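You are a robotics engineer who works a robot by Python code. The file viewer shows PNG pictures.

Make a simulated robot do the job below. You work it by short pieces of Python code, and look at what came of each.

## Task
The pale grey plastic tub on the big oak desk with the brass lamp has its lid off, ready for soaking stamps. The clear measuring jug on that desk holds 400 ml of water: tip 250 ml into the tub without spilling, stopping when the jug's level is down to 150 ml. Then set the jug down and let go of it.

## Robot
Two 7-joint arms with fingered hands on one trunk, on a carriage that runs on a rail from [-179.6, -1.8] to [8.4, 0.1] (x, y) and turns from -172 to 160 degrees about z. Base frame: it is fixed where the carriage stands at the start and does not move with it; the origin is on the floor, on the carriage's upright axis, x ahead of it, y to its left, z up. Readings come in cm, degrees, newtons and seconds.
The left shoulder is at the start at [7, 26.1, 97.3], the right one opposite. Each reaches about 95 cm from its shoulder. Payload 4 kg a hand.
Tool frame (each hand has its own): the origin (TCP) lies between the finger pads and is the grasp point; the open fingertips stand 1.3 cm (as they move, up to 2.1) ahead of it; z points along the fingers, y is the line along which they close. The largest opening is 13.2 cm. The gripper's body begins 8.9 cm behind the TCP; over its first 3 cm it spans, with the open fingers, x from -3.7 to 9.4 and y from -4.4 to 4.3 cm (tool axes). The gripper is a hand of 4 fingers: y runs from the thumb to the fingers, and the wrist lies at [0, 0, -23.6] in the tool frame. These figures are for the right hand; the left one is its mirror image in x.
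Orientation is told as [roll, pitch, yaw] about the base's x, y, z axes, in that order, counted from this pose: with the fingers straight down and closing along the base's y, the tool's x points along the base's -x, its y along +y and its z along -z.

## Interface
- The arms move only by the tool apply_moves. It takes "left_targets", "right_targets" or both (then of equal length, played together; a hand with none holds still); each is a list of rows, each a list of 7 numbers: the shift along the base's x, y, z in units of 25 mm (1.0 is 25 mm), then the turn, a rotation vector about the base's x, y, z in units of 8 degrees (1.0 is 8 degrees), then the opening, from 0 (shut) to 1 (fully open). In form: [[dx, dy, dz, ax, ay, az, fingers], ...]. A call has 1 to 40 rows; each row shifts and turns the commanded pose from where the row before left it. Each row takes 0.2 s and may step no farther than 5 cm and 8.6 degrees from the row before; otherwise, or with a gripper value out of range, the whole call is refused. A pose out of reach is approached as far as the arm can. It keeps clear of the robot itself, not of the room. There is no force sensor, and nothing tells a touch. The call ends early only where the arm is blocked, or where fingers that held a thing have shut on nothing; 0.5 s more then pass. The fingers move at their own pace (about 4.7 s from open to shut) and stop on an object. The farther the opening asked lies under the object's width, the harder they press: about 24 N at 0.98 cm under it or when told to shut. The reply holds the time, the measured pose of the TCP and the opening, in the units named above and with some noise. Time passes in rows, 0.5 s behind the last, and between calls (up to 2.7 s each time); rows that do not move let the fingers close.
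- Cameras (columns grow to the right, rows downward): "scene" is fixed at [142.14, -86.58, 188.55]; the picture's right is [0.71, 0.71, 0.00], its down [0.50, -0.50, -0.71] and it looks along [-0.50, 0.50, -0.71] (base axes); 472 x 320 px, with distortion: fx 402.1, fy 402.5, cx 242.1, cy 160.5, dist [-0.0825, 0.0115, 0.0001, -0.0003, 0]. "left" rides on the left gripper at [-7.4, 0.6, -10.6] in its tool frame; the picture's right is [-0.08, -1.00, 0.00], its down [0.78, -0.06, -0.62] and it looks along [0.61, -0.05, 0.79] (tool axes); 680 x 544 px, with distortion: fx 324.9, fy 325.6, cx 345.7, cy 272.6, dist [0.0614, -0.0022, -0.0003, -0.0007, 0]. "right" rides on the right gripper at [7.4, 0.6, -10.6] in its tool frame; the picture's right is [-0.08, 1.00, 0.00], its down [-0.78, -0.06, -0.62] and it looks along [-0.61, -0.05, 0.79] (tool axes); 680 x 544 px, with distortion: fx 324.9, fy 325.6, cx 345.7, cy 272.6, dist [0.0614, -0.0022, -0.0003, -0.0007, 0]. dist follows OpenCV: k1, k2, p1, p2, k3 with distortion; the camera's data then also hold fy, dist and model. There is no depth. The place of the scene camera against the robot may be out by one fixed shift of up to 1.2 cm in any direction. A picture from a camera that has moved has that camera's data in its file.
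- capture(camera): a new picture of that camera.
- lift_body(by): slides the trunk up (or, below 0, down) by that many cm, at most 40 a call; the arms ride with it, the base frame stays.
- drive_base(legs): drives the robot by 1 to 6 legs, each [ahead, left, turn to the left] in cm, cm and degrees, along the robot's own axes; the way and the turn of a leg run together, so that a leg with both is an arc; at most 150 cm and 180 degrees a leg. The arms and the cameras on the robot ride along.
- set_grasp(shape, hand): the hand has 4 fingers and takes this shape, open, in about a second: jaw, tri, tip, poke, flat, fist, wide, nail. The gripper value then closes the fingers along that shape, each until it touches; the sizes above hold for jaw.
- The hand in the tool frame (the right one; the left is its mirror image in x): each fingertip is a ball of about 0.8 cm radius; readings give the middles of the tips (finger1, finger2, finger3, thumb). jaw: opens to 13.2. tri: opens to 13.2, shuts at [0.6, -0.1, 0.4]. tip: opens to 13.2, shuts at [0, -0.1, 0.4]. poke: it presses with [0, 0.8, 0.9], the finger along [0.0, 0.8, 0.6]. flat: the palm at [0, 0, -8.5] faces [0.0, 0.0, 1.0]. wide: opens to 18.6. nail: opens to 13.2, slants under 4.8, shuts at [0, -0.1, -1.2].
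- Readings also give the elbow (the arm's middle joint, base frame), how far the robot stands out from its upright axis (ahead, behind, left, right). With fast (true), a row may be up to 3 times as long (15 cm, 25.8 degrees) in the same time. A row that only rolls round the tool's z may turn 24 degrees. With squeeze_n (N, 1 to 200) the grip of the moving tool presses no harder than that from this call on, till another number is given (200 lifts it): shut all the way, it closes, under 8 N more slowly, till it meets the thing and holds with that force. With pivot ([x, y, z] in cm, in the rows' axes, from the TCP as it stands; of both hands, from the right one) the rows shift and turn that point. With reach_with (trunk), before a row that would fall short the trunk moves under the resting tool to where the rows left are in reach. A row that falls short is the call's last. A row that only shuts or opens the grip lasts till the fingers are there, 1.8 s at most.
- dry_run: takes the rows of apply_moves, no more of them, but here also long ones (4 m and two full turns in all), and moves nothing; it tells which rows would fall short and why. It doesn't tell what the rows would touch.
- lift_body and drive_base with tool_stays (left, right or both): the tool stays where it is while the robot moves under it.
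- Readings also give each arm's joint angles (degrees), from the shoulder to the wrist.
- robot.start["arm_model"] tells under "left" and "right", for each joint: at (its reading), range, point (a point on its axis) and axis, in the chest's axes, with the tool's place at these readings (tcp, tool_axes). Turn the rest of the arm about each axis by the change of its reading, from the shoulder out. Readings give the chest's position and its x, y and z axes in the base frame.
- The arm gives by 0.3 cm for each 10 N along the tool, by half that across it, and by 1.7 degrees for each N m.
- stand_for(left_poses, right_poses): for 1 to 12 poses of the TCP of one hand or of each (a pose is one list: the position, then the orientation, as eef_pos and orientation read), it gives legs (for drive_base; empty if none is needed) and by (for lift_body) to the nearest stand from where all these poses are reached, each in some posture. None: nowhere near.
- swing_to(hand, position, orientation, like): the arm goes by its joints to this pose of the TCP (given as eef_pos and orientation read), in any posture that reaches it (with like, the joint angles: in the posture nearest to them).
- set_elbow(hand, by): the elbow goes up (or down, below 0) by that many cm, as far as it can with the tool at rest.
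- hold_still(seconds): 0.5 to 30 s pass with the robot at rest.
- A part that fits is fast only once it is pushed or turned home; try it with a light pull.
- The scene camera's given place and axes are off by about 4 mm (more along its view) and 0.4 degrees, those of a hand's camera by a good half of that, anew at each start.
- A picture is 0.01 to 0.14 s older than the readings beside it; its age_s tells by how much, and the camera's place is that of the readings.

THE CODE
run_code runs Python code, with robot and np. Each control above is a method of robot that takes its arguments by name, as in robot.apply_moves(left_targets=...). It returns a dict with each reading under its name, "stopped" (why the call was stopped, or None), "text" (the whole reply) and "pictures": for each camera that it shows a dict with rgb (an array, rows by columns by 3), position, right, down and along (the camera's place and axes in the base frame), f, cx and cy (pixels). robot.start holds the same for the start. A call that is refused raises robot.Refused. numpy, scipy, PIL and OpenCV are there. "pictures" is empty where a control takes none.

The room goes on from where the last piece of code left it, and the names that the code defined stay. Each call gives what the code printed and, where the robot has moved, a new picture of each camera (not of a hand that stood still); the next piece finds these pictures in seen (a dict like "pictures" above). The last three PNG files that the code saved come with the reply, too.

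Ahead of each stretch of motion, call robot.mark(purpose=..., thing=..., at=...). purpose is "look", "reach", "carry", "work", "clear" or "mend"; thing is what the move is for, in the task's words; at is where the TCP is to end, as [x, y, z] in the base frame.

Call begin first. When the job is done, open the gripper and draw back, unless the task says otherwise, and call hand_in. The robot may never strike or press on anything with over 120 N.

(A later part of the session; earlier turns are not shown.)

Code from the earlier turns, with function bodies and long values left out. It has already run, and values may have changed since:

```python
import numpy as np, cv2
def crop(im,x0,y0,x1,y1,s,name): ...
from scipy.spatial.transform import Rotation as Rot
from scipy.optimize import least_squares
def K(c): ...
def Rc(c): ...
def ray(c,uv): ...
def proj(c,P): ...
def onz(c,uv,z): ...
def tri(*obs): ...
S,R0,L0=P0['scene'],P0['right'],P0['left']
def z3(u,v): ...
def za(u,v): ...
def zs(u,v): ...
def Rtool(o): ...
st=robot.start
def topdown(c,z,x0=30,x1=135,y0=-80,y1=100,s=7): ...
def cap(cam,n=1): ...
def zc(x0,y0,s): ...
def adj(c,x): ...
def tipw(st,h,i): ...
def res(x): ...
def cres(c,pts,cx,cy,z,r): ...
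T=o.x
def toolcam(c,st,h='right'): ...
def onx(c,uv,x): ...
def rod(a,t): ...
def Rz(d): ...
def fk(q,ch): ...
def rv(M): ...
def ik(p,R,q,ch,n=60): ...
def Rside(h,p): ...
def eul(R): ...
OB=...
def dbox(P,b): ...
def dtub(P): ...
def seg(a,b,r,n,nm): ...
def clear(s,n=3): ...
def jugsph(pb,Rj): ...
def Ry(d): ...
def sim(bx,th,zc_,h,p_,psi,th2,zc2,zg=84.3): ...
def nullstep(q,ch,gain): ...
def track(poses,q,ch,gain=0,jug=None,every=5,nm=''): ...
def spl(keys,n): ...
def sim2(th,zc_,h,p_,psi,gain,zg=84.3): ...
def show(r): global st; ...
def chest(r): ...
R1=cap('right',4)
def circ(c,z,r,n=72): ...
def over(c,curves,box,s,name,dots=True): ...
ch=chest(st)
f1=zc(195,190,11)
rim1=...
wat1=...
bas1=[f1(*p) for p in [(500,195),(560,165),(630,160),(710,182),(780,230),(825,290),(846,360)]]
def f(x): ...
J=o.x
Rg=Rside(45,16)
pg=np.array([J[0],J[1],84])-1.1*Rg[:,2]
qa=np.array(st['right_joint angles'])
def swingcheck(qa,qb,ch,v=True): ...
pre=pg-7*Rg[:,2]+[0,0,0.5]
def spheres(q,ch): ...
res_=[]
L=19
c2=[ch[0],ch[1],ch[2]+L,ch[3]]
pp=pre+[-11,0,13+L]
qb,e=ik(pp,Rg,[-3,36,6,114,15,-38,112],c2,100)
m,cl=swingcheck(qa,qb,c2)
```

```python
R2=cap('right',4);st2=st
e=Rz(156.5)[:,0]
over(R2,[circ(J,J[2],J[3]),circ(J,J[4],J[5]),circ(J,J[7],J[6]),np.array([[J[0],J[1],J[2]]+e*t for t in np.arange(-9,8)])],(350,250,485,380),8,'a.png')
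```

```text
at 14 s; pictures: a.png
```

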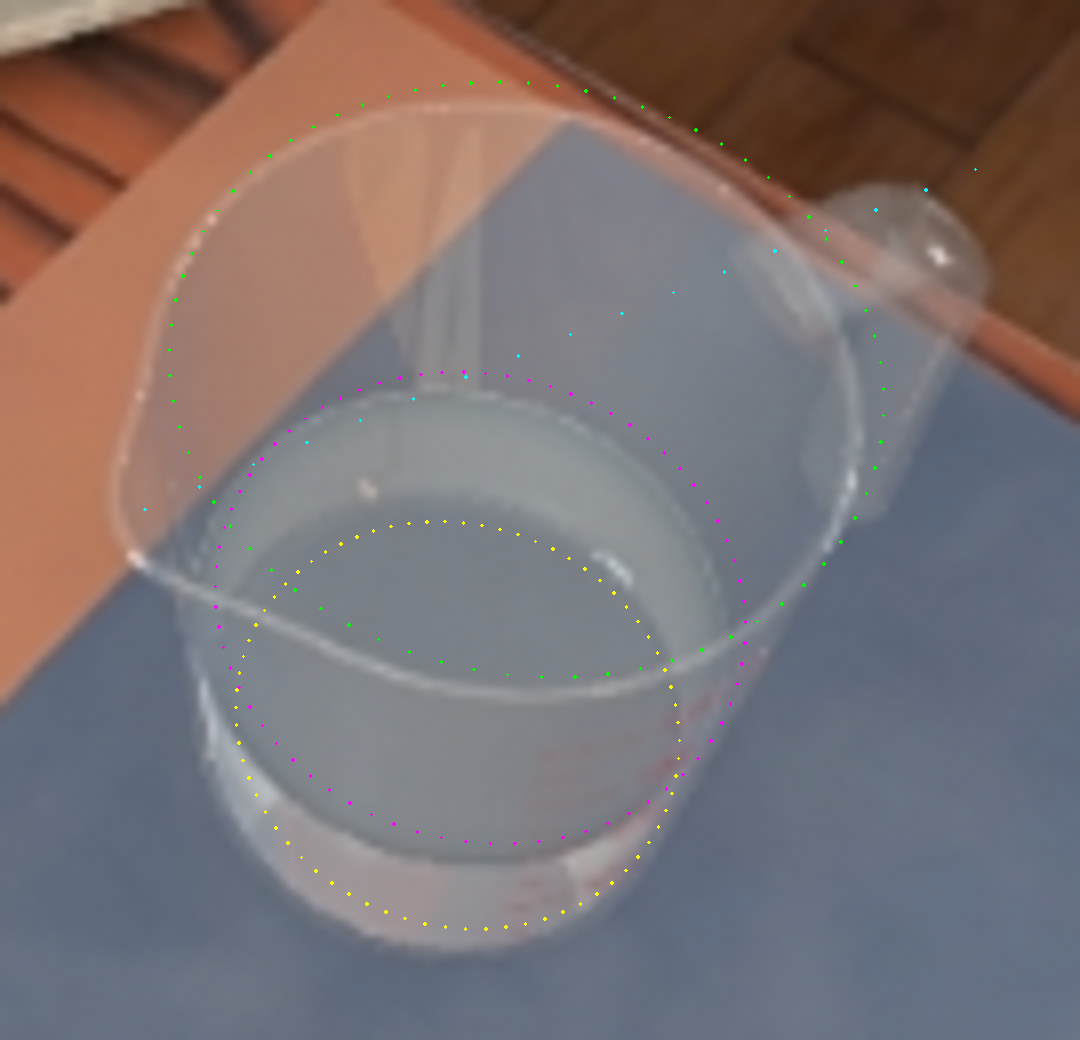

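```python
pc,Rcm=pp.copy(),Rg.copy()
def rows_for(poses,g):
    p,R=pc,Rcm;rows=[]
    gs=g if hasattr(g,'__len__') else [g]*len(poses)
    for (a,B),gg in zip(poses,gs):
        rows.append([float(v) for v in list((a-p)/2.5)+list(np.degrees(rv(B@R.T))/8)+[gg]]);p,R=a,B
    return rows
def go(poses,g,**kw):
    global pc,Rcm
    r=robot.apply_moves(right_targets=rows_for(poses,g),**kw)
    pc,Rcm=np.array(poses[-1][0]),np.array(poses[-1][1]);show(r);print('cmd',pc,eul(Rcm));return r
def ease(n): 
    t=np.linspace(0,1,n+1)[1:];return t*t*(3-2*t)
def line(p,R,n):
    w=rv(R@Rcm.T);return [(pc+(p-pc)*t,Rot.from_rotvec(w*t).as_matrix()@Rcm) for t in ease(n)]
ps=line(pre+[-.3,0,L],Rg,8)
print(robot.dry_run(right_targets=rows_for(ps,1))['text'])
r=go(ps,1);print(clear(spheres(st['right_joint angles'],chest(st))))
c=chest(st);c[2]-=L;print(clear(spheres(st['right_joint angles'],c),5))
R3=cap('right',4);st3=st
```

```text
every row is in reach
right fingertips at the last pose, as now bent (base frame): [[103.2, 9.3, 107.8], [102.8, 8.9, 105.6], [102.3, 8.4, 103.4], [92.2, 19.3, 105.6]]
stopped None
time_s 15.9
right_eef_pos [97.39, 13.76, 105.68]
right_orientation [0.3, 74.1, -134.6]
right_gripper_width 13.2
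right_fingertips [[2.31, 7.39, 0.51], [-0.06, 7.44, 0.48], [-2.33, 7.35, 0.51], [0.04, -7.47, 0.38]]
right_joint angles [10.6, 40.7, -10.7, 75.4, 24.1, -8.8, 108.4]
right_elbow [52.98, -20.67, 116.51]
robot x, y, heading [5.09, -0.09, 49.0]
chest position [5.15, 0.07, 144.17]
cmd [ 97.24  13.77 105.73] [   0.   74. -135.]
[(6.0, 'fore0', 'lframe'), (7.6, 'fore0', 'shade'), (13.3, 'elbow', 'post')]
[(3.3, 'palm', 'ink'), (4.8, 'fing', 'tablet'), (4.9, 'fore0', 'front'), (6.6, 'fing', 'desk'), (9.3, 'fore0', 'lbase')]
at 16 s; pictures: scene, right
```

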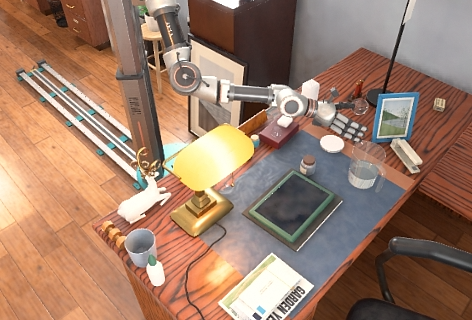

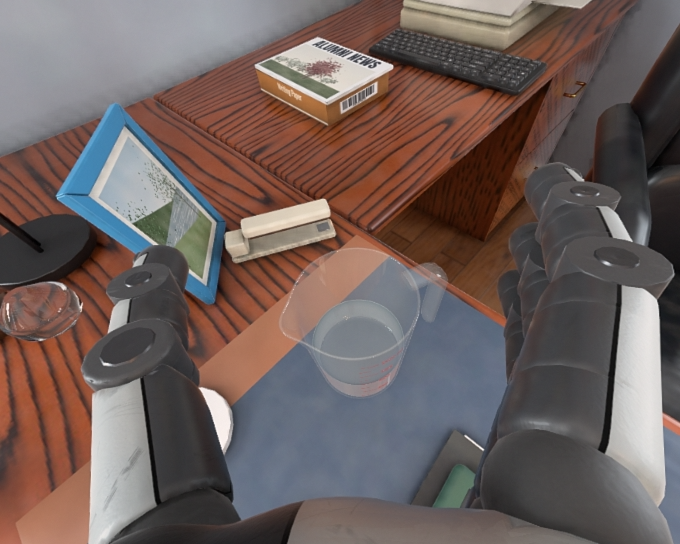

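```python
def swivel(q,ch,dz):
    p,R,pts,_=fk(q,ch);z0=pts[3][2]
    for i in range(300):
        a,B,pts,axs=fk(q,ch)
        if abs(pts[3][2]-z0)>=abs(dz):break
        n=np.linalg.svd(np.vstack([np.cross(axs,a-pts).T,30*axs.T]))[2][-1]
        if (fk(q+n,ch)[2][3][2]-pts[3][2])*dz<0:n=-n
        q,_=ik(p,R,q+n,ch)
    return q
def sweep(q,c0,c1,jug=None,n=21):
    o=[]
    for t in np.linspace(0,1,n):
        c=np.array(c0)+(np.array(c1)-c0)*t;s=spheres(q,c)
        if jug is not None:
            p,R,_,_=fk(q,c);Rj=R@jug[1].T;s+=jugsph(p-Rj@jug[0],Rj)
        o+=clear(s,4)
    out=[]
    for a in sorted(o):
        if a[2] not in [b[2] for b in out]: out.append(a)
    return out[:4]
qn=np.array(st['right_joint angles']);cn=np.array(chest(st))
for dz in (0,-2.5):
    q=swivel(qn,cn,dz);cl=cn-[0,0,L,0];print('==',dz,q.round(),sweep(q,cn,cl))
    q=track([(k,Rg) for k in spl([pre,pg],8)],q,cl,every=8,nm='in')
    Rj0=Rz(156.5);pb0=np.array([J[0],J[1],76.2]);Rjt=Rj0.T@Rg;pjt=Rj0.T@(pg-pb0);jg=(pjt,Rjt)
    q=track([(k,Rg) for k in spl([pg,pg+[0.5,0,5],pg+[3,1,14],pg+[5,1.5,24]],12)],q,cl,0,jg,every=4,nm='up')
    cu=cl+[0,0,21,0];print('trunk',sweep(q,cl,cu,jg));ct=cu+[0,0,0,-54.5];print('turn',sweep(q,cu,ct,jg),fk(q,ct)[0])
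    cd=ct-[0,0,28,0];print('down',sweep(q,ct,cd,jg),fk(q,cd)[0])
    ps=[];psi=106
    for tl,lz,back in spl([(0,108,8),(15,101,5),(30,96,4),(45,91,3),(55,89.5,2.2),(65,88.8,2),(74,88.5,2)],20):
        Rj=Rz(psi)@Ry(tl);lip=np.array([T[0],T[1],lz])-back*Rz(psi)[:,0];pb=lip-Rj@[7,0,14.3];ps.append((pb+Rj@pjt,Rj@Rjt))
    q=track(ps,q,cd,0,jg,every=4,nm='pour')
```

```text
== 0 [ 11.  41. -11.  75.  24.  -9. 108.] [(3.3, 'palm', 'ink'), (4.8, 'fing', 'tablet'), (4.9, 'fore0', 'front'), (5.8, 'fore0', 'lframe')]
in [102.  19.  84.] [ 29.  40. -30.  53.  35.   1. 105.] 0.0 [ 58. -14. 101.] [(1.8, 'hous', 'ink'), (4.3, 'fing', 'desk'), (5.0, 'hous', 'tablet')]
up [103.  19.  92.] [ 30.  45. -26.  64.  33. -10. 108.] 0.0 [ 59. -16. 103.] [(6.9, 'elbow', 'lframe'), (7.3, 'elbow', 'shade'), (8.0, 'jug', 'desk')]
up [106.  20. 100.] [ 38.  50. -31.  67.  39. -16. 109.] 0.0 [ 62. -16. 107.] [(3.1, 'elbow', 'lframe'), (4.7, 'elbow', 'shade'), (10.4, 'elbow', 'post')]
up [107.  20. 108.] [ 47.  54. -36.  69.  45. -23. 107.] 0.0 [ 64. -16. 111.] [(1.1, 'elbow', 'lframe'), (2.9, 'elbow', 'shade'), (9.7, 'elbow', 'post')]
trunk [(1.1, 'elbow', 'lframe'), (2.9, 'elbow', 'shade'), (9.7, 'elbow', 'post'), (12.1, 'elbow', 'chain')]
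turn [(8.4, 'jug', 'shade'), (15.1, 'jug', 'lframe'), (15.8, 'fore0', 'post'), (23.5, 'fore0', 'chain')] [ 80.72 -71.5  129.3 ]
down [(5.5, 'jug', 'nozzle'), (8.2, 'jug', 'glue'), (10.3, 'jug', 'tub'), (11.3, 'hous', 'antler')] [ 80.72 -71.5  101.3 ]
pour [ 75. -71.  97.] [ 26.  57. -24.  77.  31. -12. 106.] 0.0 [ 19. -58. 100.] [(5.6, 'thumb', 'nozzle'), (6.4, 'jug', 'glue'), (6.6, 'jug', 'tub')]
pour [ 75. -71.  94.] [ 22.  47. -16.  71.  16.  -3.  97.] 0.0 [ 20. -54.  95.] [(4.2, 'hous', 'deer'), (4.2, 'thumb', 'nozzle'), (5.0, 'thumb', 'glue')]
pour [ 75. -71.  91.] [21. 39. -9. 64.  6.  8. 83.] 0.0 [ 21. -51.  92.] [(-0.1, 'hous', 'deer'), (1.6, 'hous', 'wood'), (2.2, 'thumb', 'tub')]
pour [ 74. -69.  92.] [21. 34. -4. 60.  0. 18. 70.] 0.0 [ 22. -48.  90.] [(-1.4, 'hous', 'deer'), (-1.0, 'hous', 'wood'), (1.7, 'thumb', 'tub')]
pour [ 74. -68.  93.] [23. 32. -1. 56. -4. 27. 57.] 0.0 [ 23. -47.  90.] [(-2.1, 'hous', 'wood'), (-1.0, 'hous', 'deer'), (1.8, 'hous', 'desk')]
== -2.5 [ 11.  32.   3.  79.  43. -20.  77.] [(3.3, 'palm', 'ink'), (4.0, 'fore0', 'front'), (4.8, 'fing', 'tablet'), (6.6, 'fing', 'desk')]
in [102.  19.  84.] [ 28.  36. -13.  58.  61. -11.  66.] 0.0 [ 57. -13.  99.] [(3.8, 'flange', 'ink'), (4.3, 'fing', 'desk'), (5.2, 'palm', 'tablet')]
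up [103.  19.  92.] [ 28.  35.  -4.  67.  46. -23.  76.] 0.0 [ 57. -12.  99.] [(8.0, 'jug', 'desk'), (8.5, 'elbow', 'front'), (10.2, 'jug', 'tablet')]
up [106.  20. 100.] [ 35.  37.  -4.  68.  44. -31.  79.] 0.0 [ 59. -11. 102.] [(9.3, 'elbow', 'lframe'), (9.7, 'elbow', 'shade'), (11.3, 'elbow', 'front')]
up [107.  20. 108.] [ 42.  39.  -6.  69.  43. -38.  82.] 0.0 [ 61. -10. 106.] [(7.2, 'elbow', 'lframe'), (8.4, 'elbow', 'shade'), (14.7, 'elbow', 'front')]
trunk [(6.8, 'elbow', 'lframe'), (8.4, 'elbow', 'shade'), (14.7, 'elbow', 'front'), (15.2, 'jug', 'frame')]
turn [(8.4, 'jug', 'shade'), (12.5, 'elbow', 'lframe'), (13.2, 'fore0', 'post'), (20.5, 'elbow', 'antler')] [ 80.72 -71.5  129.3 ]
down [(5.5, 'jug', 'nozzle'), (8.2, 'jug', 'glue'), (9.7, 'fore', 'antler'), (10.3, 'jug', 'tub')] [ 80.72 -71.5  101.3 ]
pour [ 75. -71.  97.] [ 25.  43.  -1.  80.  47. -27.  71.] 0.0 [ 22. -53.  95.] [(5.6, 'thumb', 'nozzle'), (6.4, 'jug', 'glue'), (6.6, 'jug', 'tub')]
pour [ 75. -71.  94.] [ 22.  42.  -4.  77.  44. -13.  61.] 0.0 [ 21. -52.  93.] [(4.2, 'thumb', 'nozzle'), (5.0, 'thumb', 'glue'), (5.2, 'thumb', 'tub')]
pour [ 75. -71.  91.] [ 21.  41. -10.  71.  41.   2.  51.] 0.0 [ 20. -52.  93.] [(1.6, 'hous', 'deer'), (2.2, 'thumb', 'tub'), (2.6, 'thumb', 'glue')]
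pour [ 74. -69.  92.] [ 20.  40. -12.  68.  36.  14.  43.] 0.0 [ 20. -51.  92.] [(-1.4, 'hous', 'deer'), (1.7, 'thumb', 'tub'), (1.8, 'hous', 'wood')]
pour [ 74. -68.  93.] [ 21.  40. -15.  64.  30.  24.  35.] 0.0 [ 21. -51.  92.] [(-1.9, 'hous', 'deer'), (0.2, 'hous', 'wood'), (2.3, 'thumb', 'tub')]
at 16 s; pictures: none, as the robot has not moved
```

```python
def pourposes(psi,pjt,Rjt,n=16):
    ps=[]
    for tl,lz,back in spl([(0,108,8),(15,101,5),(30,96,4),(45,91,3),(55,89.5,2.2),(65,88.8,2),(74,88.5,2)],n):
        Rj=Rz(psi)@Ry(tl);lip=np.array([T[0],T[1],lz])-back*Rz(psi)[:,0];pb=lip-Rj@[7,0,14.3];ps.append((pb+Rj@pjt,Rj@Rjt))
    return ps
def trackmin(ps,q,c,jg):
    o=[];em=0
    for p,R in ps:
        q,e=ik(p,R,q,c);em=max(em,e);Rj=R@jg[1].T;o+=clear(spheres(q,c)+jugsph(p-Rj@jg[0],Rj),6)
    out=[]
    for a in sorted(o):
        if a[2] not in [b[2] for b in out]: out.append(a)
    return q,round(em,1),out
for dz in (-2.5,-3.8):
    q=swivel(qn,cn,dz);cl=cn-[0,0,L,0];print('==',dz,q.round(),sweep(q,cn,cl))
    q,e,o=trackmin([(k,Rg) for k in spl([pre,pg],8)],q,cl,jg);print(q.round(),o[:4])
    q,e,o=trackmin([(k,Rg) for k in spl([pg,pg+[0.5,0,5],pg+[1,0,24]],12)],q,cl,jg);print(q.round(),o[:4])
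    for th in (-6,4,12):
        for z in (100,108,116):
            c=[cl[0],cl[1],z,th]
            q2,e,o=trackmin(pourposes(110,pjt,Rjt),q,c,jg);_,_,pts,axs=fk(q2,c)
            print(th,z,q2.round(),e,pts[5].round(),(pts[5]-6.5*axs[5]).round(),[a for a in o if a[2] not in ('tub','nozzle','glue')][:3])
print(o)
```

```text
== -2.5 [ 11.  32.   3.  79.  43. -20.  77.] [(3.3, 'palm', 'ink'), (4.0, 'fore0', 'front'), (4.8, 'fing', 'tablet'), (6.6, 'fing', 'desk')]
[ 28.  36. -13.  58.  61. -11.  66.] [(0.0, 'jug', 'desk'), (3.3, 'palm', 'ink'), (4.3, 'jug', 'tablet'), (4.4, 'fore0', 'front')]
[ 33.  39.  -0.  82.  38. -43.  88.] [(1.9, 'jug', 'desk'), (5.5, 'palm', 'ink'), (7.0, 'fore0', 'front'), (7.0, 'palm', 'tablet')]
-6 100 [ 27.  52. -14.  83.  39.   4.  37.] 0.0 [ 52. -67.  87.] [ 52. -61.  85.] [(-0.7, 'hous', 'deer'), (-0.1, 'hous', 'wood'), (3.8, 'hous', 'desk')]
-6 108 [ 25.  50. -20.  76.  43.  14.  33.] 0.0 [ 52. -67.  87.] [ 52. -61.  86.] [(-0.6, 'hous', 'deer'), (0.4, 'hous', 'wood'), (4.3, 'hous', 'desk')]
-6 116 [ 29.  51. -35.  67.  54.  28.  27.] 0.0 [ 52. -67.  87.] [ 52. -61.  86.] [(-0.5, 'hous', 'deer'), (1.1, 'hous', 'wood'), (4.9, 'hous', 'desk')]
4 100 [ 2. 57. 12. 90. 46.  3. 33.] 0.0 [ 52. -67.  87.] [ 52. -61.  86.] [(-0.6, 'hous', 'deer'), (0.4, 'hous', 'wood'), (4.3, 'hous', 'desk')]
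4 108 [ 1. 55.  5. 84. 45. 14. 32.] 0.0 [ 52. -67.  87.] [ 52. -61.  86.] [(-0.6, 'hous', 'deer'), (0.5, 'hous', 'wood'), (4.4, 'hous', 'desk')]
4 116 [ 4. 55. -7. 74. 50. 27. 29.] 0.0 [ 52. -67.  87.] [ 52. -61.  86.] [(-0.5, 'hous', 'deer'), (0.9, 'hous', 'wood'), (4.7, 'hous', 'desk')]
12 100 [-25.  59.  38.  96.  68.   4.  16.] 0.0 [ 52. -67.  87.] [ 52. -61.  88.] [(0.1, 'hous', 'deer'), (2.3, 'hous', 'wood'), (6.1, 'hous', 'desk')]
12 108 [-25.  58.  26.  89.  61.  18.  23.] 0.0 [ 52. -67.  87.] [ 52. -61.  87.] [(-0.3, 'hous', 'deer'), (1.6, 'hous', 'wood'), (5.4, 'hous', 'desk')]
12 116 [-19.  59.   9.  79.  61.  32.  24.] 0.0 [ 52. -67.  87.] [ 52. -61.  87.] [(-0.4, 'hous', 'deer'), (1.4, 'hous', 'wood'), (5.2, 'hous', 'desk')]
== -3.8 [ 13.  27.  11.  80.  47. -26.  66.] [(2.7, 'elbow', 'front'), (3.3, 'palm', 'ink'), (4.8, 'fing', 'tablet'), (6.6, 'fing', 'desk')]
[ 28.  30.   1.  58.  62. -19.  52.] [(0.0, 'jug', 'desk'), (3.3, 'elbow', 'front'), (3.3, 'palm', 'ink'), (4.3, 'jug', 'tablet')]
[ 35.  32.   8.  82.  36. -48.  80.] [(1.9, 'jug', 'desk'), (5.5, 'palm', 'ink'), (6.4, 'fore0', 'front'), (7.0, 'palm', 'tablet')]
-6 100 [ 27.  53. -13.  85.  57.   1.  20.] 0.0 [ 52. -67.  87.] [ 52. -61.  87.] [(-0.2, 'hous', 'deer'), (1.8, 'hous', 'wood'), (5.6, 'hous', 'desk')]
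-6 108 [ 27.  55. -26.  79.  63.  16.  18.] 0.0 [ 52. -67.  87.] [ 52. -61.  87.] [(0.0, 'hous', 'deer'), (2.1, 'hous', 'wood'), (5.9, 'hous', 'desk')]
-6 116 [ 26.  28.  24.  69. 109. -34. -65.] 0.0 [ 52. -67.  87.] [ 50. -67.  93.] [(3.3, 'wrist', 'wood'), (6.2, 'wrist', 'deer'), (6.2, 'wrist', 'desk')]
4 100 [ 1. 58. 15. 93. 67. -0. 13.] 0.0 [ 52. -67.  87.] [ 52. -61.  88.] [(0.4, 'hous', 'deer'), (2.7, 'hous', 'wood'), (6.2, 'wrist', 'desk')]
4 108 [-2. 63.  1. 87. 70. 18. 14.] 0.0 [ 52. -67.  87.] [ 52. -61.  88.] [(0.3, 'hous', 'deer'), (2.5, 'hous', 'wood'), (6.2, 'wrist', 'desk')]
4 116 [ 13.  31.  39.  76. 108. -35. -61.] 0.0 [ 52. -67.  87.] [ 50. -66.  93.] [(3.3, 'wrist', 'wood'), (6.2, 'wrist', 'deer'), (6.2, 'wrist', 'desk')]
12 100 [-10.  49.  44.  97.  88. -15. -14.] 0.0 [ 52. -67.  87.] [ 51. -62.  91.] [(2.1, 'hous', 'deer'), (3.3, 'wrist', 'wood'), (6.2, 'wrist', 'desk')]
12 108 [ -3.  40.  47.  90. 103. -25. -40.] 0.0 [ 52. -67.  87.] [ 50. -64.  92.] [(3.3, 'wrist', 'wood'), (4.0, 'hous', 'deer'), (6.2, 'wrist', 'desk')]
12 116 [  5.  32.  53.  80. 107. -37. -58.] 0.0 [ 52. -67.  87.] [ 50. -66.  93.] [(3.3, 'wrist', 'wood'), (6.2, 'wrist', 'deer'), (6.2, 'wrist', 'desk')]
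[(1.6, 'thumb', 'tub'), (1.8, 'thumb', 'glue'), (1.9, 'jug', 'nozzle'), (3.3, 'wrist', 'wood'), (6.2, 'wrist', 'deer'), (6.2, 'wrist', 'desk'), (11.1, 'hous', 'antler')]
at 16 s; pictures: none, as the robot has not moved
```

```python
robot.mark(purpose='reach',thing='clear measuring jug',at=[float(a) for a in pg])
r=robot.set_elbow(hand='right',by=-4.4);show(r)
qn=np.array(st['right_joint angles']);cn=np.array(chest(st));sw=sweep(qn,cn,cn-[0,0,L,0]);print(sw)
if sw[0][0]>1.5:
    r=robot.lift_body(by=-L);show(r);pc=pc-[0,0,L]
    R4=cap('right',4);st4=st
crop(R3['rgb'],265,235,460,410,6,'a.png')
```

```text
stopped None
time_s 17.1
right_eef_pos [97.35, 13.8, 105.71]
right_orientation [0.6, 74.1, -134.3]
right_gripper_width 13.2
right_fingertips [[2.31, 7.39, 0.51], [-0.06, 7.44, 0.48], [-2.33, 7.35, 0.51], [0.04, -7.47, 0.38]]
right_joint angles [12.6, 27.2, 11.1, 79.6, 46.8, -25.9, 65.8]
right_elbow [49.54, -15.44, 112.66]
robot x, y, heading [5.09, -0.09, 49.0]
chest position [5.11, 0.18, 144.28]
[(2.9, 'elbow', 'front'), (3.2, 'palm', 'ink'), (4.8, 'fing', 'tablet'), (6.6, 'fing', 'desk')]
stopped None
time_s 20.0
right_eef_pos [97.25, 13.82, 86.71]
right_orientation [0.5, 74.2, -134.7]
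right_gripper_width 13.2
right_fingertips [[2.31, 7.39, 0.51], [-0.06, 7.44, 0.48], [-2.33, 7.35, 0.51], [0.04, -7.47, 0.38]]
right_joint angles [12.8, 26.8, 11.5, 79.6, 46.6, -26.2, 65.6]
right_elbow [49.46, -15.2, 93.9]
robot x, y, heading [5.09, -0.09, 49.0]
chest position [5.25, 0.1, 125.34]
at 20 s; pictures: scene, right, left, a.png
```

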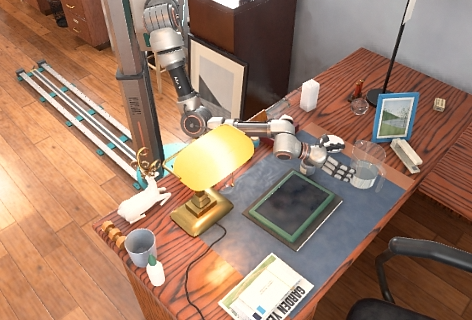

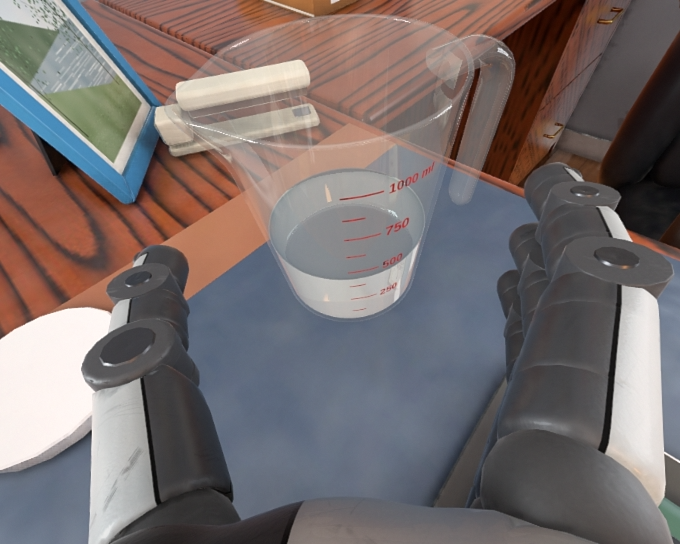

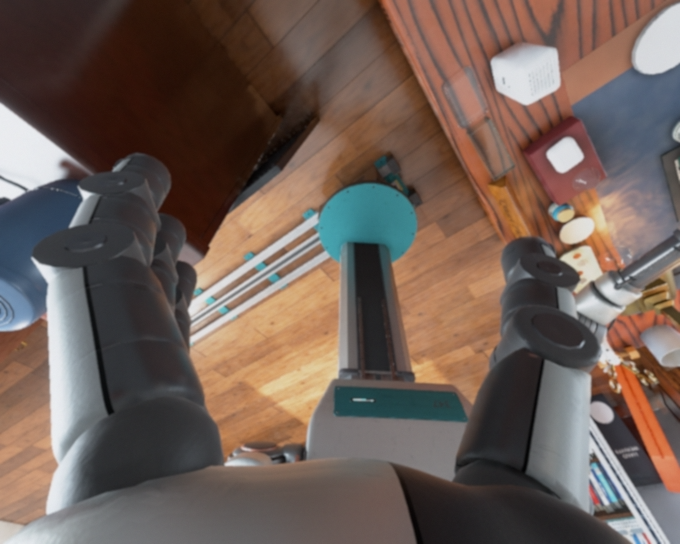

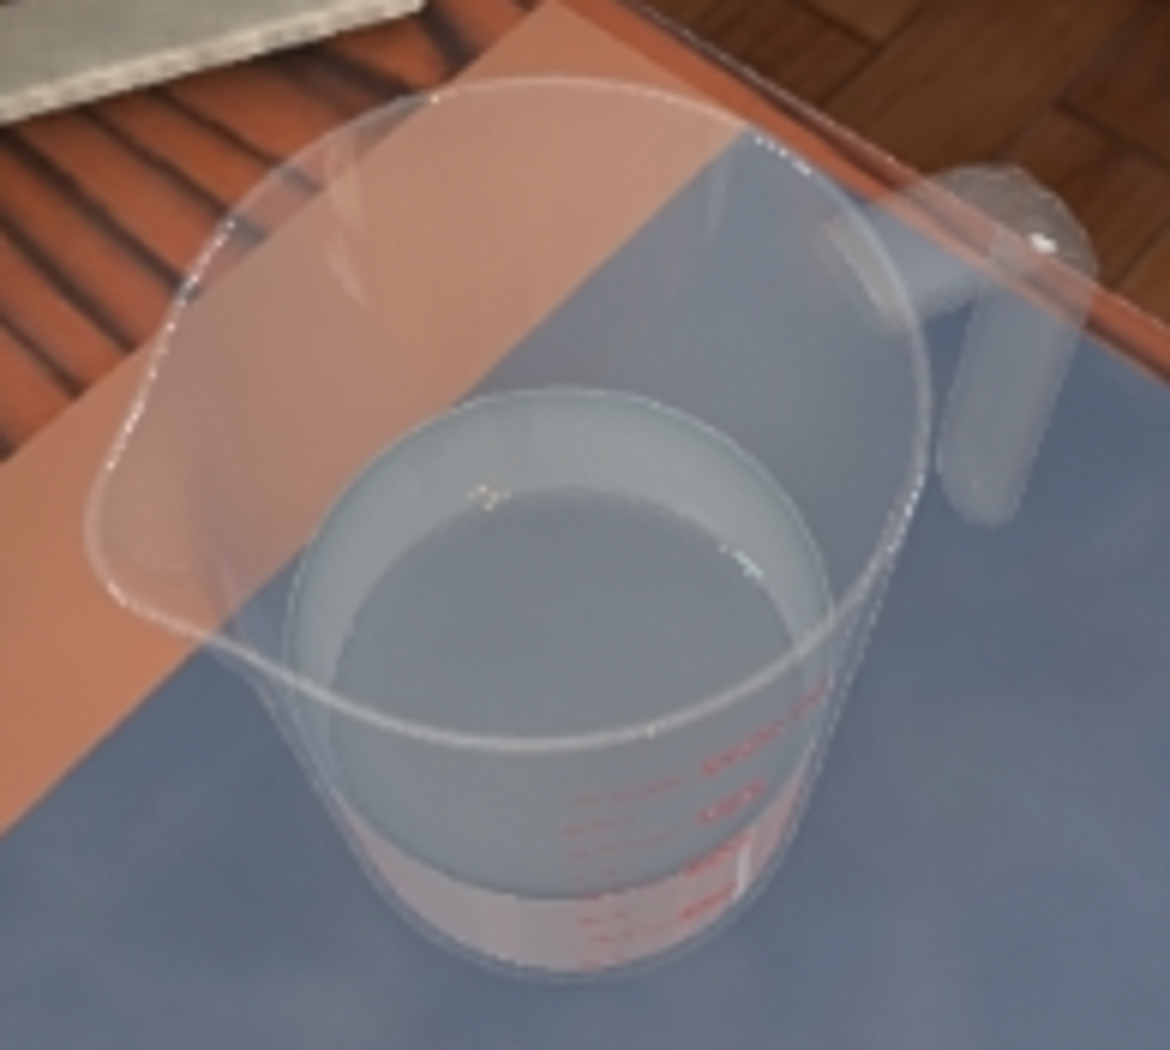

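```python
crop(R4['rgb'],160,0,530,340,3.5,'a.png')
crop(R4['rgb'],255,150,445,335,6,'b.png')
```

```text
at 20 s; pictures: a.png, b.png
```

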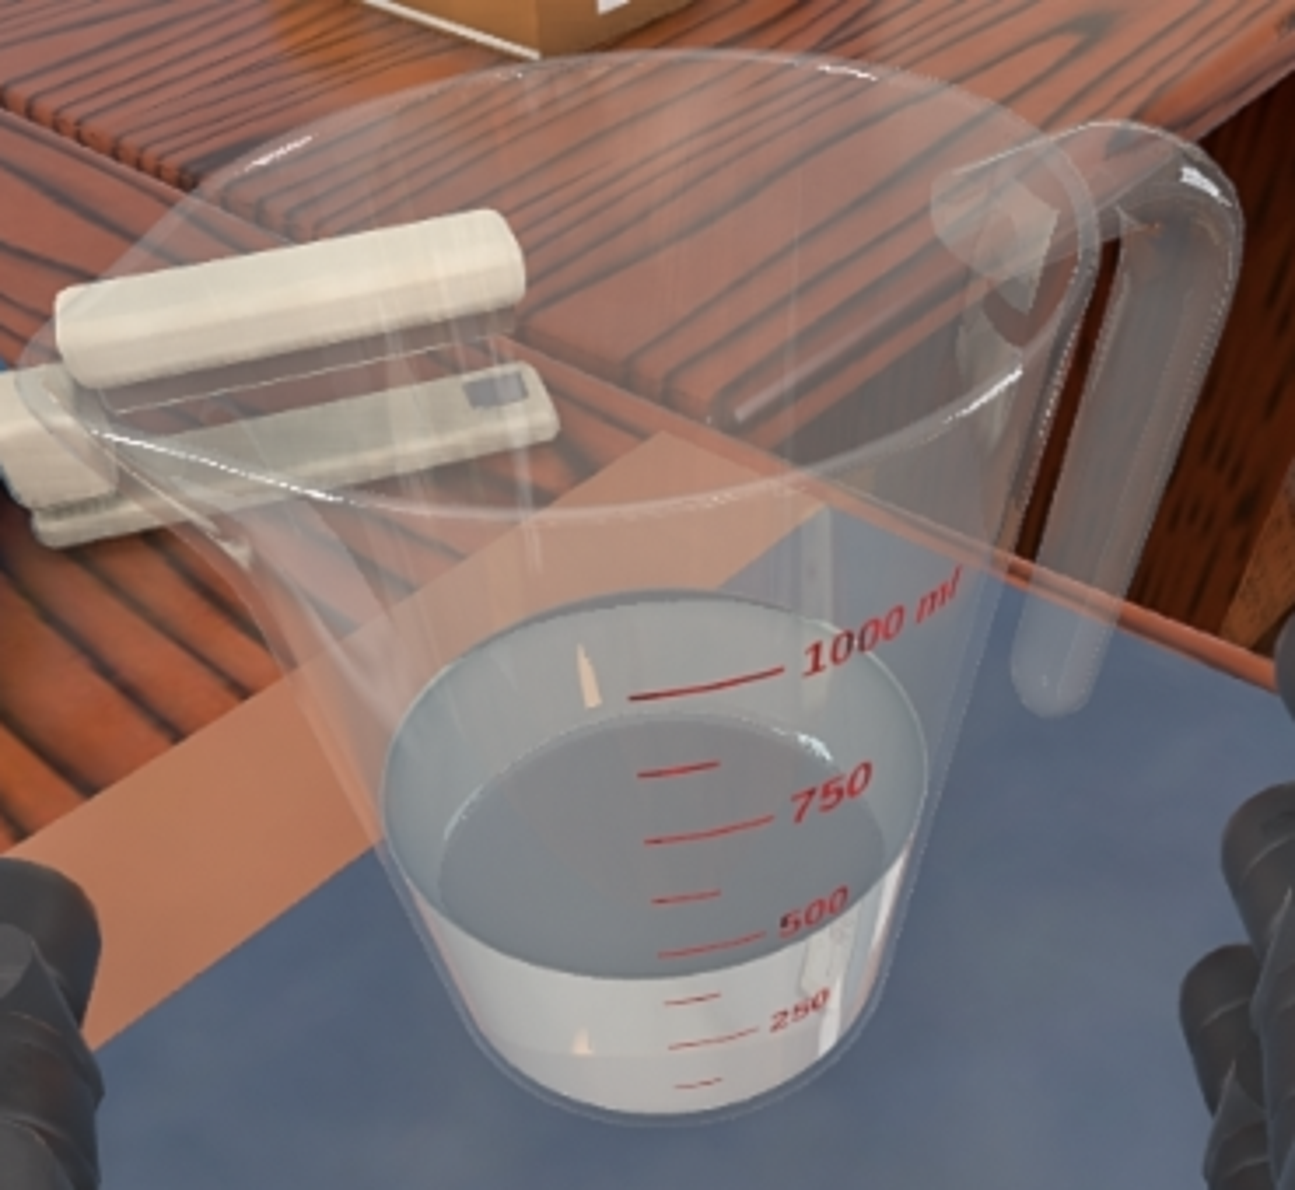

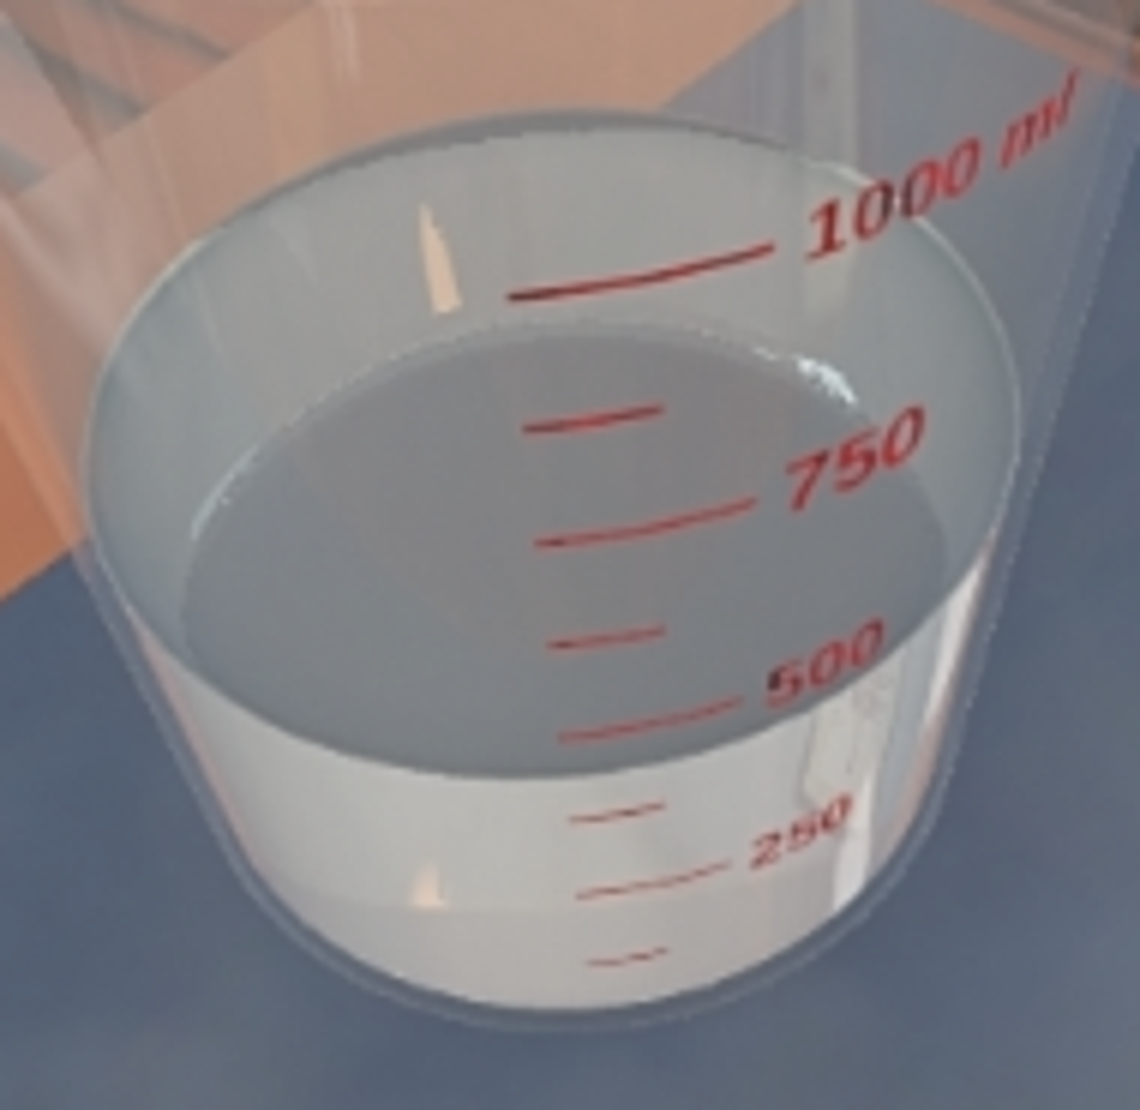

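```python
f2=zc(350,250,8);f3=zc(265,235,6);f4=zc(160,0,3.5);f4b=zc(255,150,6)
M=lambda f,l:np.array([f(*p) for p in l])
OBS=[(R1,np.array(rim1),np.array(wat1),np.array(bas1)),
(R2,M(f2,[(212,218),(280,155),(370,116),(470,104),(570,117),(650,145),(723,188),(800,260),(845,350),(858,430),(851,480),(828,548),(750,628),(660,676),(540,697),(440,686)]),
 M(f2,[(270,438),(350,400),(440,390),(540,408),(630,460),(700,545),(650,800),(570,848),(480,864),(380,848),(290,800),(225,725)]),M(f2,[(300,895),(380,937),(460,950),(550,933),(620,888)])),
(R3,M(f3,[(228,225),(320,140),(435,98),(550,80),(660,96),(760,140),(808,170),(880,255),(918,350),(925,430),(912,495),(870,580),(770,672),(650,730),(540,745),(420,730)]),
 M(f3,[(300,570),(350,485),(440,415),(550,388),(660,402),(750,460),(810,545),(830,600),(770,810),(690,868),(560,900),(450,882),(370,830),(288,640)]),M(f3,[(430,920),(500,958),(575,972),(650,960),(710,925)])),
(R4,M(f4,[(285,152),(400,102),(515,73),(620,58),(720,54),(845,70),(950,98),(1040,148),(1088,220),(1078,300),(1010,378),(950,418),(800,480),(710,499),(600,513),(500,515)]),
 M(f4b,[(86,490),(110,365),(180,258),(300,170),(430,124),(570,108),(720,126),(850,175),(950,255),(1005,345),(1020,430),(992,535),(930,620),(800,715),(680,762),(530,779),(400,768),(270,727),(170,660),(110,580)]),M(f4b,[(290,908),(370,968),(460,1001),(550,1011),(650,1001),(750,968),(835,913),(885,860)]))]
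def camadj(c,h,v=np.zeros(6)):
    R=Rc(c);return adj(c,np.r_[R.T@h[:3],R.T@h[3:]]+v)
def pdist(c,curve,pts):
    u=proj(c,curve);a=u[:-1];b=u[1:]-a;out=[]
    for p in pts:
        t=np.clip(((p-a)*b).sum(1)/(b*b).sum(1),0,1);dv=p-a-b*t[:,None];n=np.linalg.norm(dv,axis=1);i=n.argmin()
        out.append(n[i]*np.sign(b[i,0]*dv[i,1]-b[i,1]*dv[i,0]))
    return np.array(out)
feat=[[(1,f2(570,118)),(2,f3(750,130)),(3,f4(826,506)),(0,f1(530,853))],[(2,f3(552,0)),(3,f4(662,430))]]
def f(x):
    h=x[8:14];r=list(h[:3]/.25)+list(h[3:]/.25);cs=[]
    for i,(c,a,b,d) in enumerate(OBS):
        v=x[14+6*i:20+6*i];r+=list(v[:3]/.05)+list(v[3:]/.08);c=camadj(c,h,v);cs.append(c)
        r+=list(pdist(c,circ(x,x[2],x[3]),a)/.6)+list(pdist(c,circ(x,x[4],x[5]),b)/.6)+list(pdist(c,circ(x,x[7],x[6]),d)/.6)
    for ft in feat:
        p,_=tri(*[(cs[i],uv) for i,uv in ft])
        for i,uv in ft: r+=list((proj(cs[i],p)[0]-uv)/.6)
    return r
o=least_squares(f,np.r_[J[:8],np.zeros(30)]);X=o.x;print(X[:8],X[8:14],np.std(o.fun))
HE=X[8:14];CS=[camadj(OBS[i][0],HE,X[14+6*i:20+6*i]) for i in range(4)]
print('blotter',[tri(*[(CS[i],uv) for i,uv in ft]) for ft in feat])
print('vol',np.pi*(X[4]-X[7])*(X[5]**2+X[5]*X[6]+X[6]**2)/3,'slopes',(X[5]-X[6])/(X[4]-X[7]),(X[3]-.1-X[5])/(X[2]-X[4]))
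def pol(p): v=p[:2]-X[:2];return round(np.hypot(*v),2),round(np.degrees(np.arctan2(v[1],v[0]))%360,1),round(p[2],2)
print('spout R3',[pol(onz(CS[2],f3(*p),X[2])) for p in [(190,285),(155,365),(135,420),(110,465),(92,520),(98,565),(118,597),(200,635),(300,685)]])
print('spout R4',[pol(onz(CS[3],f4(*p),X[2])) for p in [(200,195),(100,275),(25,360),(40,405),(105,435),(200,462),(320,496)]])
print('spout R2',[pol(onz(CS[1],f2(*p),X[2])) for p in [(165,305),(140,397),(124,460),(116,510),(135,557),(200,593),(300,635)]])
from scipy.optimize import brentq
def oncone(c,uv,off):
    o,d=ray(c,uv);g=lambda t:np.hypot(*((o+t*d)[:2]-X[:2]))-(X[5]+off+((o+t*d)[2]-X[4])*(X[3]-.1-X[5])/(X[2]-X[4]))
    ts=np.arange(0,40,.2);i=[g(t)<0 for t in ts].index(True);return o+brentq(g,ts[i-1],ts[i])*d
for v,a,b in zip(range(125,1001,125),[(588,964),(577,896),(569,820),(558,738),(548,646),(536,544),(524,430),(509,297)],[(667,951),(732,864),(665,805),(742,702),(665,630),(756,502),(664,409),(773,247)]):
    print(v,pol(oncone(CS[3],f4b(*a),.22)),pol(oncone(CS[3],f4b(*b),.22)))
print('handle tip',pol(tri((CS[2],f3(983,485)),(CS[3],f4(1052,678)))[0]))
```

```text
[102.74  19.49  90.28   5.87  81.42   5.16   4.82  76.14] [-0.19 -0.11  0.01  0.2   0.33  0.07] 0.6457747841311582
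blotter [(array([117.87,  26.75,  76.25]), [0.17, 0.07, 0.12, 0.27]), (array([117.99,  33.83,  76.08]), [0.0, 0.0])]
vol 412.99317011874876 slopes 0.0640189981024843 0.06845842270085818
spout R3 [(np.float64(5.81), np.float64(114.3), np.float64(90.28)), (np.float64(5.91), np.float64(129.4), np.float64(90.28)), (np.float64(6.13), np.float64(138.7), np.float64(90.28)), (np.float64(6.54), np.float64(145.2), np.float64(90.28)), (np.float64(6.93), np.float64(152.3), np.float64(90.28)), (np.float64(7.04), np.float64(158.5), np.float64(90.28)), (np.float64(6.97), np.float64(163.6), np.float64(90.28)), (np.float64(6.32), np.float64(174.2), np.float64(90.28)), (np.float64(5.93), np.float64(189.5), np.float64(90.28))]
spout R4 [(np.float64(5.95), np.float64(113.5), np.float64(90.28)), (np.float64(6.38), np.float64(135.2), np.float64(90.28)), (np.float64(7.06), np.float64(152.1), np.float64(90.28)), (np.float64(7.02), np.float64(161.2), np.float64(90.28)), (np.float64(6.61), np.float64(170.0), np.float64(90.28)), (np.float64(6.16), np.float64(181.1), np.float64(90.28)), (np.float64(5.96), np.float64(195.8), np.float64(90.28))]
spout R2 [(np.float64(5.82), np.float64(116.4), np.float64(90.28)), (np.float64(6.08), np.float64(135.0), np.float64(90.28)), (np.float64(6.54), np.float64(145.8), np.float64(90.28)), (np.float64(6.97), np.float64(153.2), np.float64(90.28)), (np.float64(7.06), np.float64(160.7), np.float64(90.28)), (np.float64(6.55), np.float64(170.3), np.float64(90.28)), (np.float64(5.99), np.float64(185.6), np.float64(90.28))]
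125 (np.float64(5.13), np.float64(225.9), np.float64(77.77)) (np.float64(5.13), np.float64(235.8), np.float64(77.8))
250 (np.float64(5.24), np.float64(225.4), np.float64(79.39)) (np.float64(5.24), np.float64(243.6), np.float64(79.4))
375 (np.float64(5.35), np.float64(225.4), np.float64(80.97)) (np.float64(5.35), np.float64(235.6), np.float64(81.0))
500 (np.float64(5.45), np.float64(225.3), np.float64(82.46)) (np.float64(5.45), np.float64(243.4), np.float64(82.46))
625 (np.float64(5.55), np.float64(225.3), np.float64(83.91)) (np.float64(5.55), np.float64(235.6), np.float64(83.91))
750 (np.float64(5.65), np.float64(225.2), np.float64(85.3)) (np.float64(5.65), np.float64(243.3), np.float64(85.3))
875 (np.float64(5.74), np.float64(225.3), np.float64(86.63)) (np.float64(5.74), np.float64(235.5), np.float64(86.65))
1000 (np.float64(5.83), np.float64(225.3), np.float64(87.96)) (np.float64(5.83), np.float64(243.1), np.float64(87.97))
handle tip (np.float64(9.42), np.float64(336.3), np.float64(79.59))
at 20 s; pictures: none, as the robot has not moved
```

```python
pg=np.array([X[0],X[1],83.8])-1.0*Rg[:,2];print(pg)
ps=line(pg,Rg,7)
print(trackmin(ps,np.array(st['right_joint angles']),chest(st),jg))
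print(robot.dry_run(right_targets=rows_for(ps,1))['text'])
robot.mark(purpose='reach',thing='clear measuring jug',at=pg.tolist())
r=go(ps,1);R5=cap('right',3);st5=st
c=camadj(R5,HE)
over(c,[circ(X,X[2],X[3],200),circ(X,X[4],X[5]),circ(X,X[7],X[6])],(0,0,680,544),2,'a.png')
```

```text
[102.06  18.81  84.08]
(array([ 27.29,  29.29,   0.59,  57.86,  61.47, -18.5 ,  52.32]), np.float64(0.0), [(0.0, 'jug', 'desk'), (3.0, 'elbow', 'front'), (3.0, 'palm', 'ink'), (4.0, 'jug', 'tablet'), (11.8, 'elbow', 'lbase'), (14.5, 'elbow', 'shade')])
every row is in reach
right fingertips at the last pose, as now bent (base frame): [[108.1, 14.4, 86.0], [107.7, 13.9, 83.8], [107.2, 13.5, 81.6], [97.1, 24.4, 83.8]]
stopped None
time_s 21.8
right_eef_pos [102.04, 18.81, 84.0]
right_orientation [0.6, 74.1, -134.6]
right_gripper_width 13.2
right_fingertips [[2.31, 7.39, 0.51], [-0.06, 7.44, 0.48], [-2.33, 7.35, 0.51], [0.04, -7.47, 0.38]]
right_joint angles [27.4, 29.1, 0.7, 57.6, 61.8, -18.2, 51.6]
right_elbow [55.0, -10.01, 97.94]
robot x, y, heading [5.09, -0.09, 49.0]
chest position [5.28, 0.12, 125.33]
cmd [102.06  18.81  84.08] [   0.   74. -135.]
at 22 s; pictures: scene, right, a.png
```

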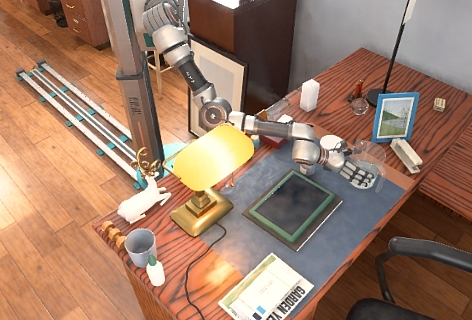

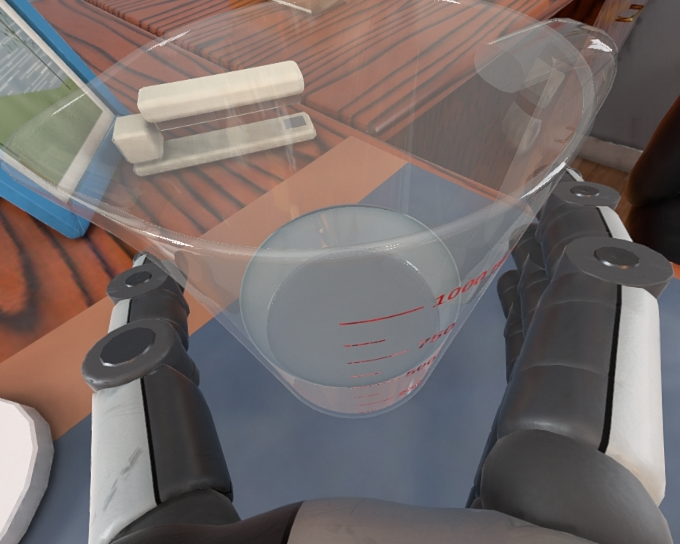

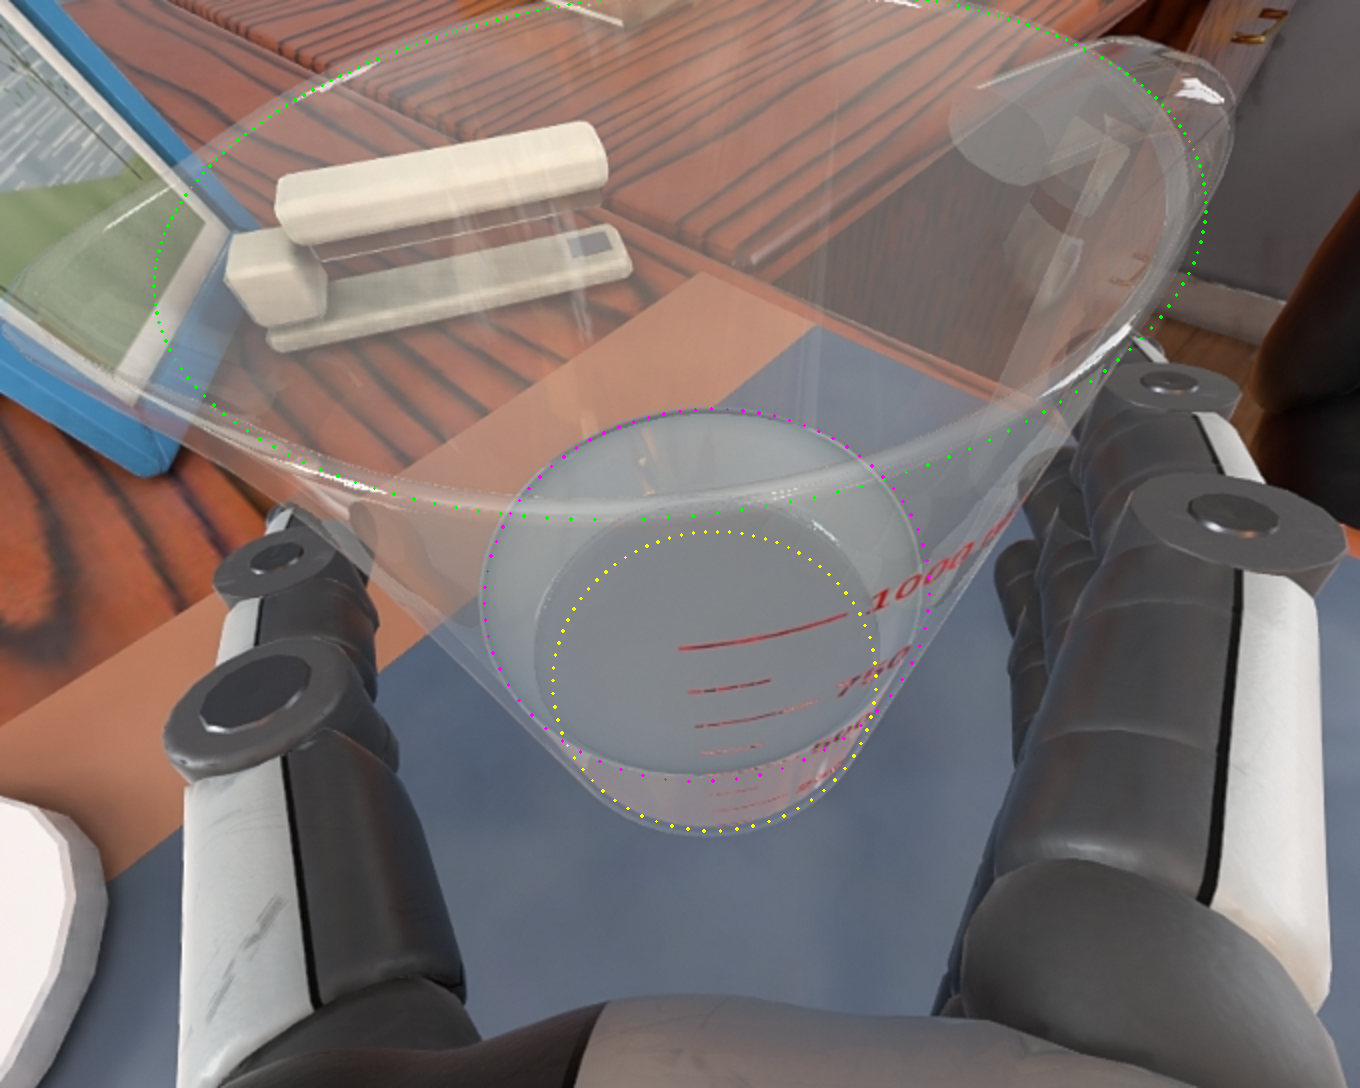

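```python
r=go([(pc,Rcm)],0,squeeze_n=22);print(r['text'][:300])
R6=cap('right',3);st6=st
over(camadj(R6,HE),[circ(X,X[2],X[3],200),circ(X,X[4],X[5]),circ(X,X[7],X[6])],(0,0,680,544),2,'a.png')
```

```text
stopped None
time_s 23.9
right_eef_pos [102.04, 18.83, 83.95]
right_orientation [1.0, 74.1, -134.2]
right_gripper_width 10.86
right_fingertips [[2.33, 6.27, 0.64], [-0.03, 6.11, 0.52], [-2.36, 5.81, 0.46], [0.01, -6.42, 0.34]]
right_joint angles [27.4, 29.1, 0.7, 57.6, 61.6, -18.3, 51.7]
right_elbow [55.0, -10.01, 97.94]
robot x, y, heading [5.09, -0.09, 49.0]
chest position [5.28, 0.14, 125.33]
cmd [102.06  18.81  84.08] [   0.   74. -135.]
time_s: 23.9
left_eef_pos: [36.84, 59.6, 137.86]
left_orientation: [0.0, -0.1, 49.4]
left_gripper_width: 13.17
left_shape: jaw
left_fingertips: [[-2.32, 7.36, 0.51], [0.02, 7.45, 0.53], [2.35, 7.34, 0.48], [0.02, -7.59, 0.43]]
left_joint angles: [125.8, 3.2, -122.8, 18.5, -50.5, 114.9, -76.3]
left_e
at 24 s; pictures: scene, right, a.png
```

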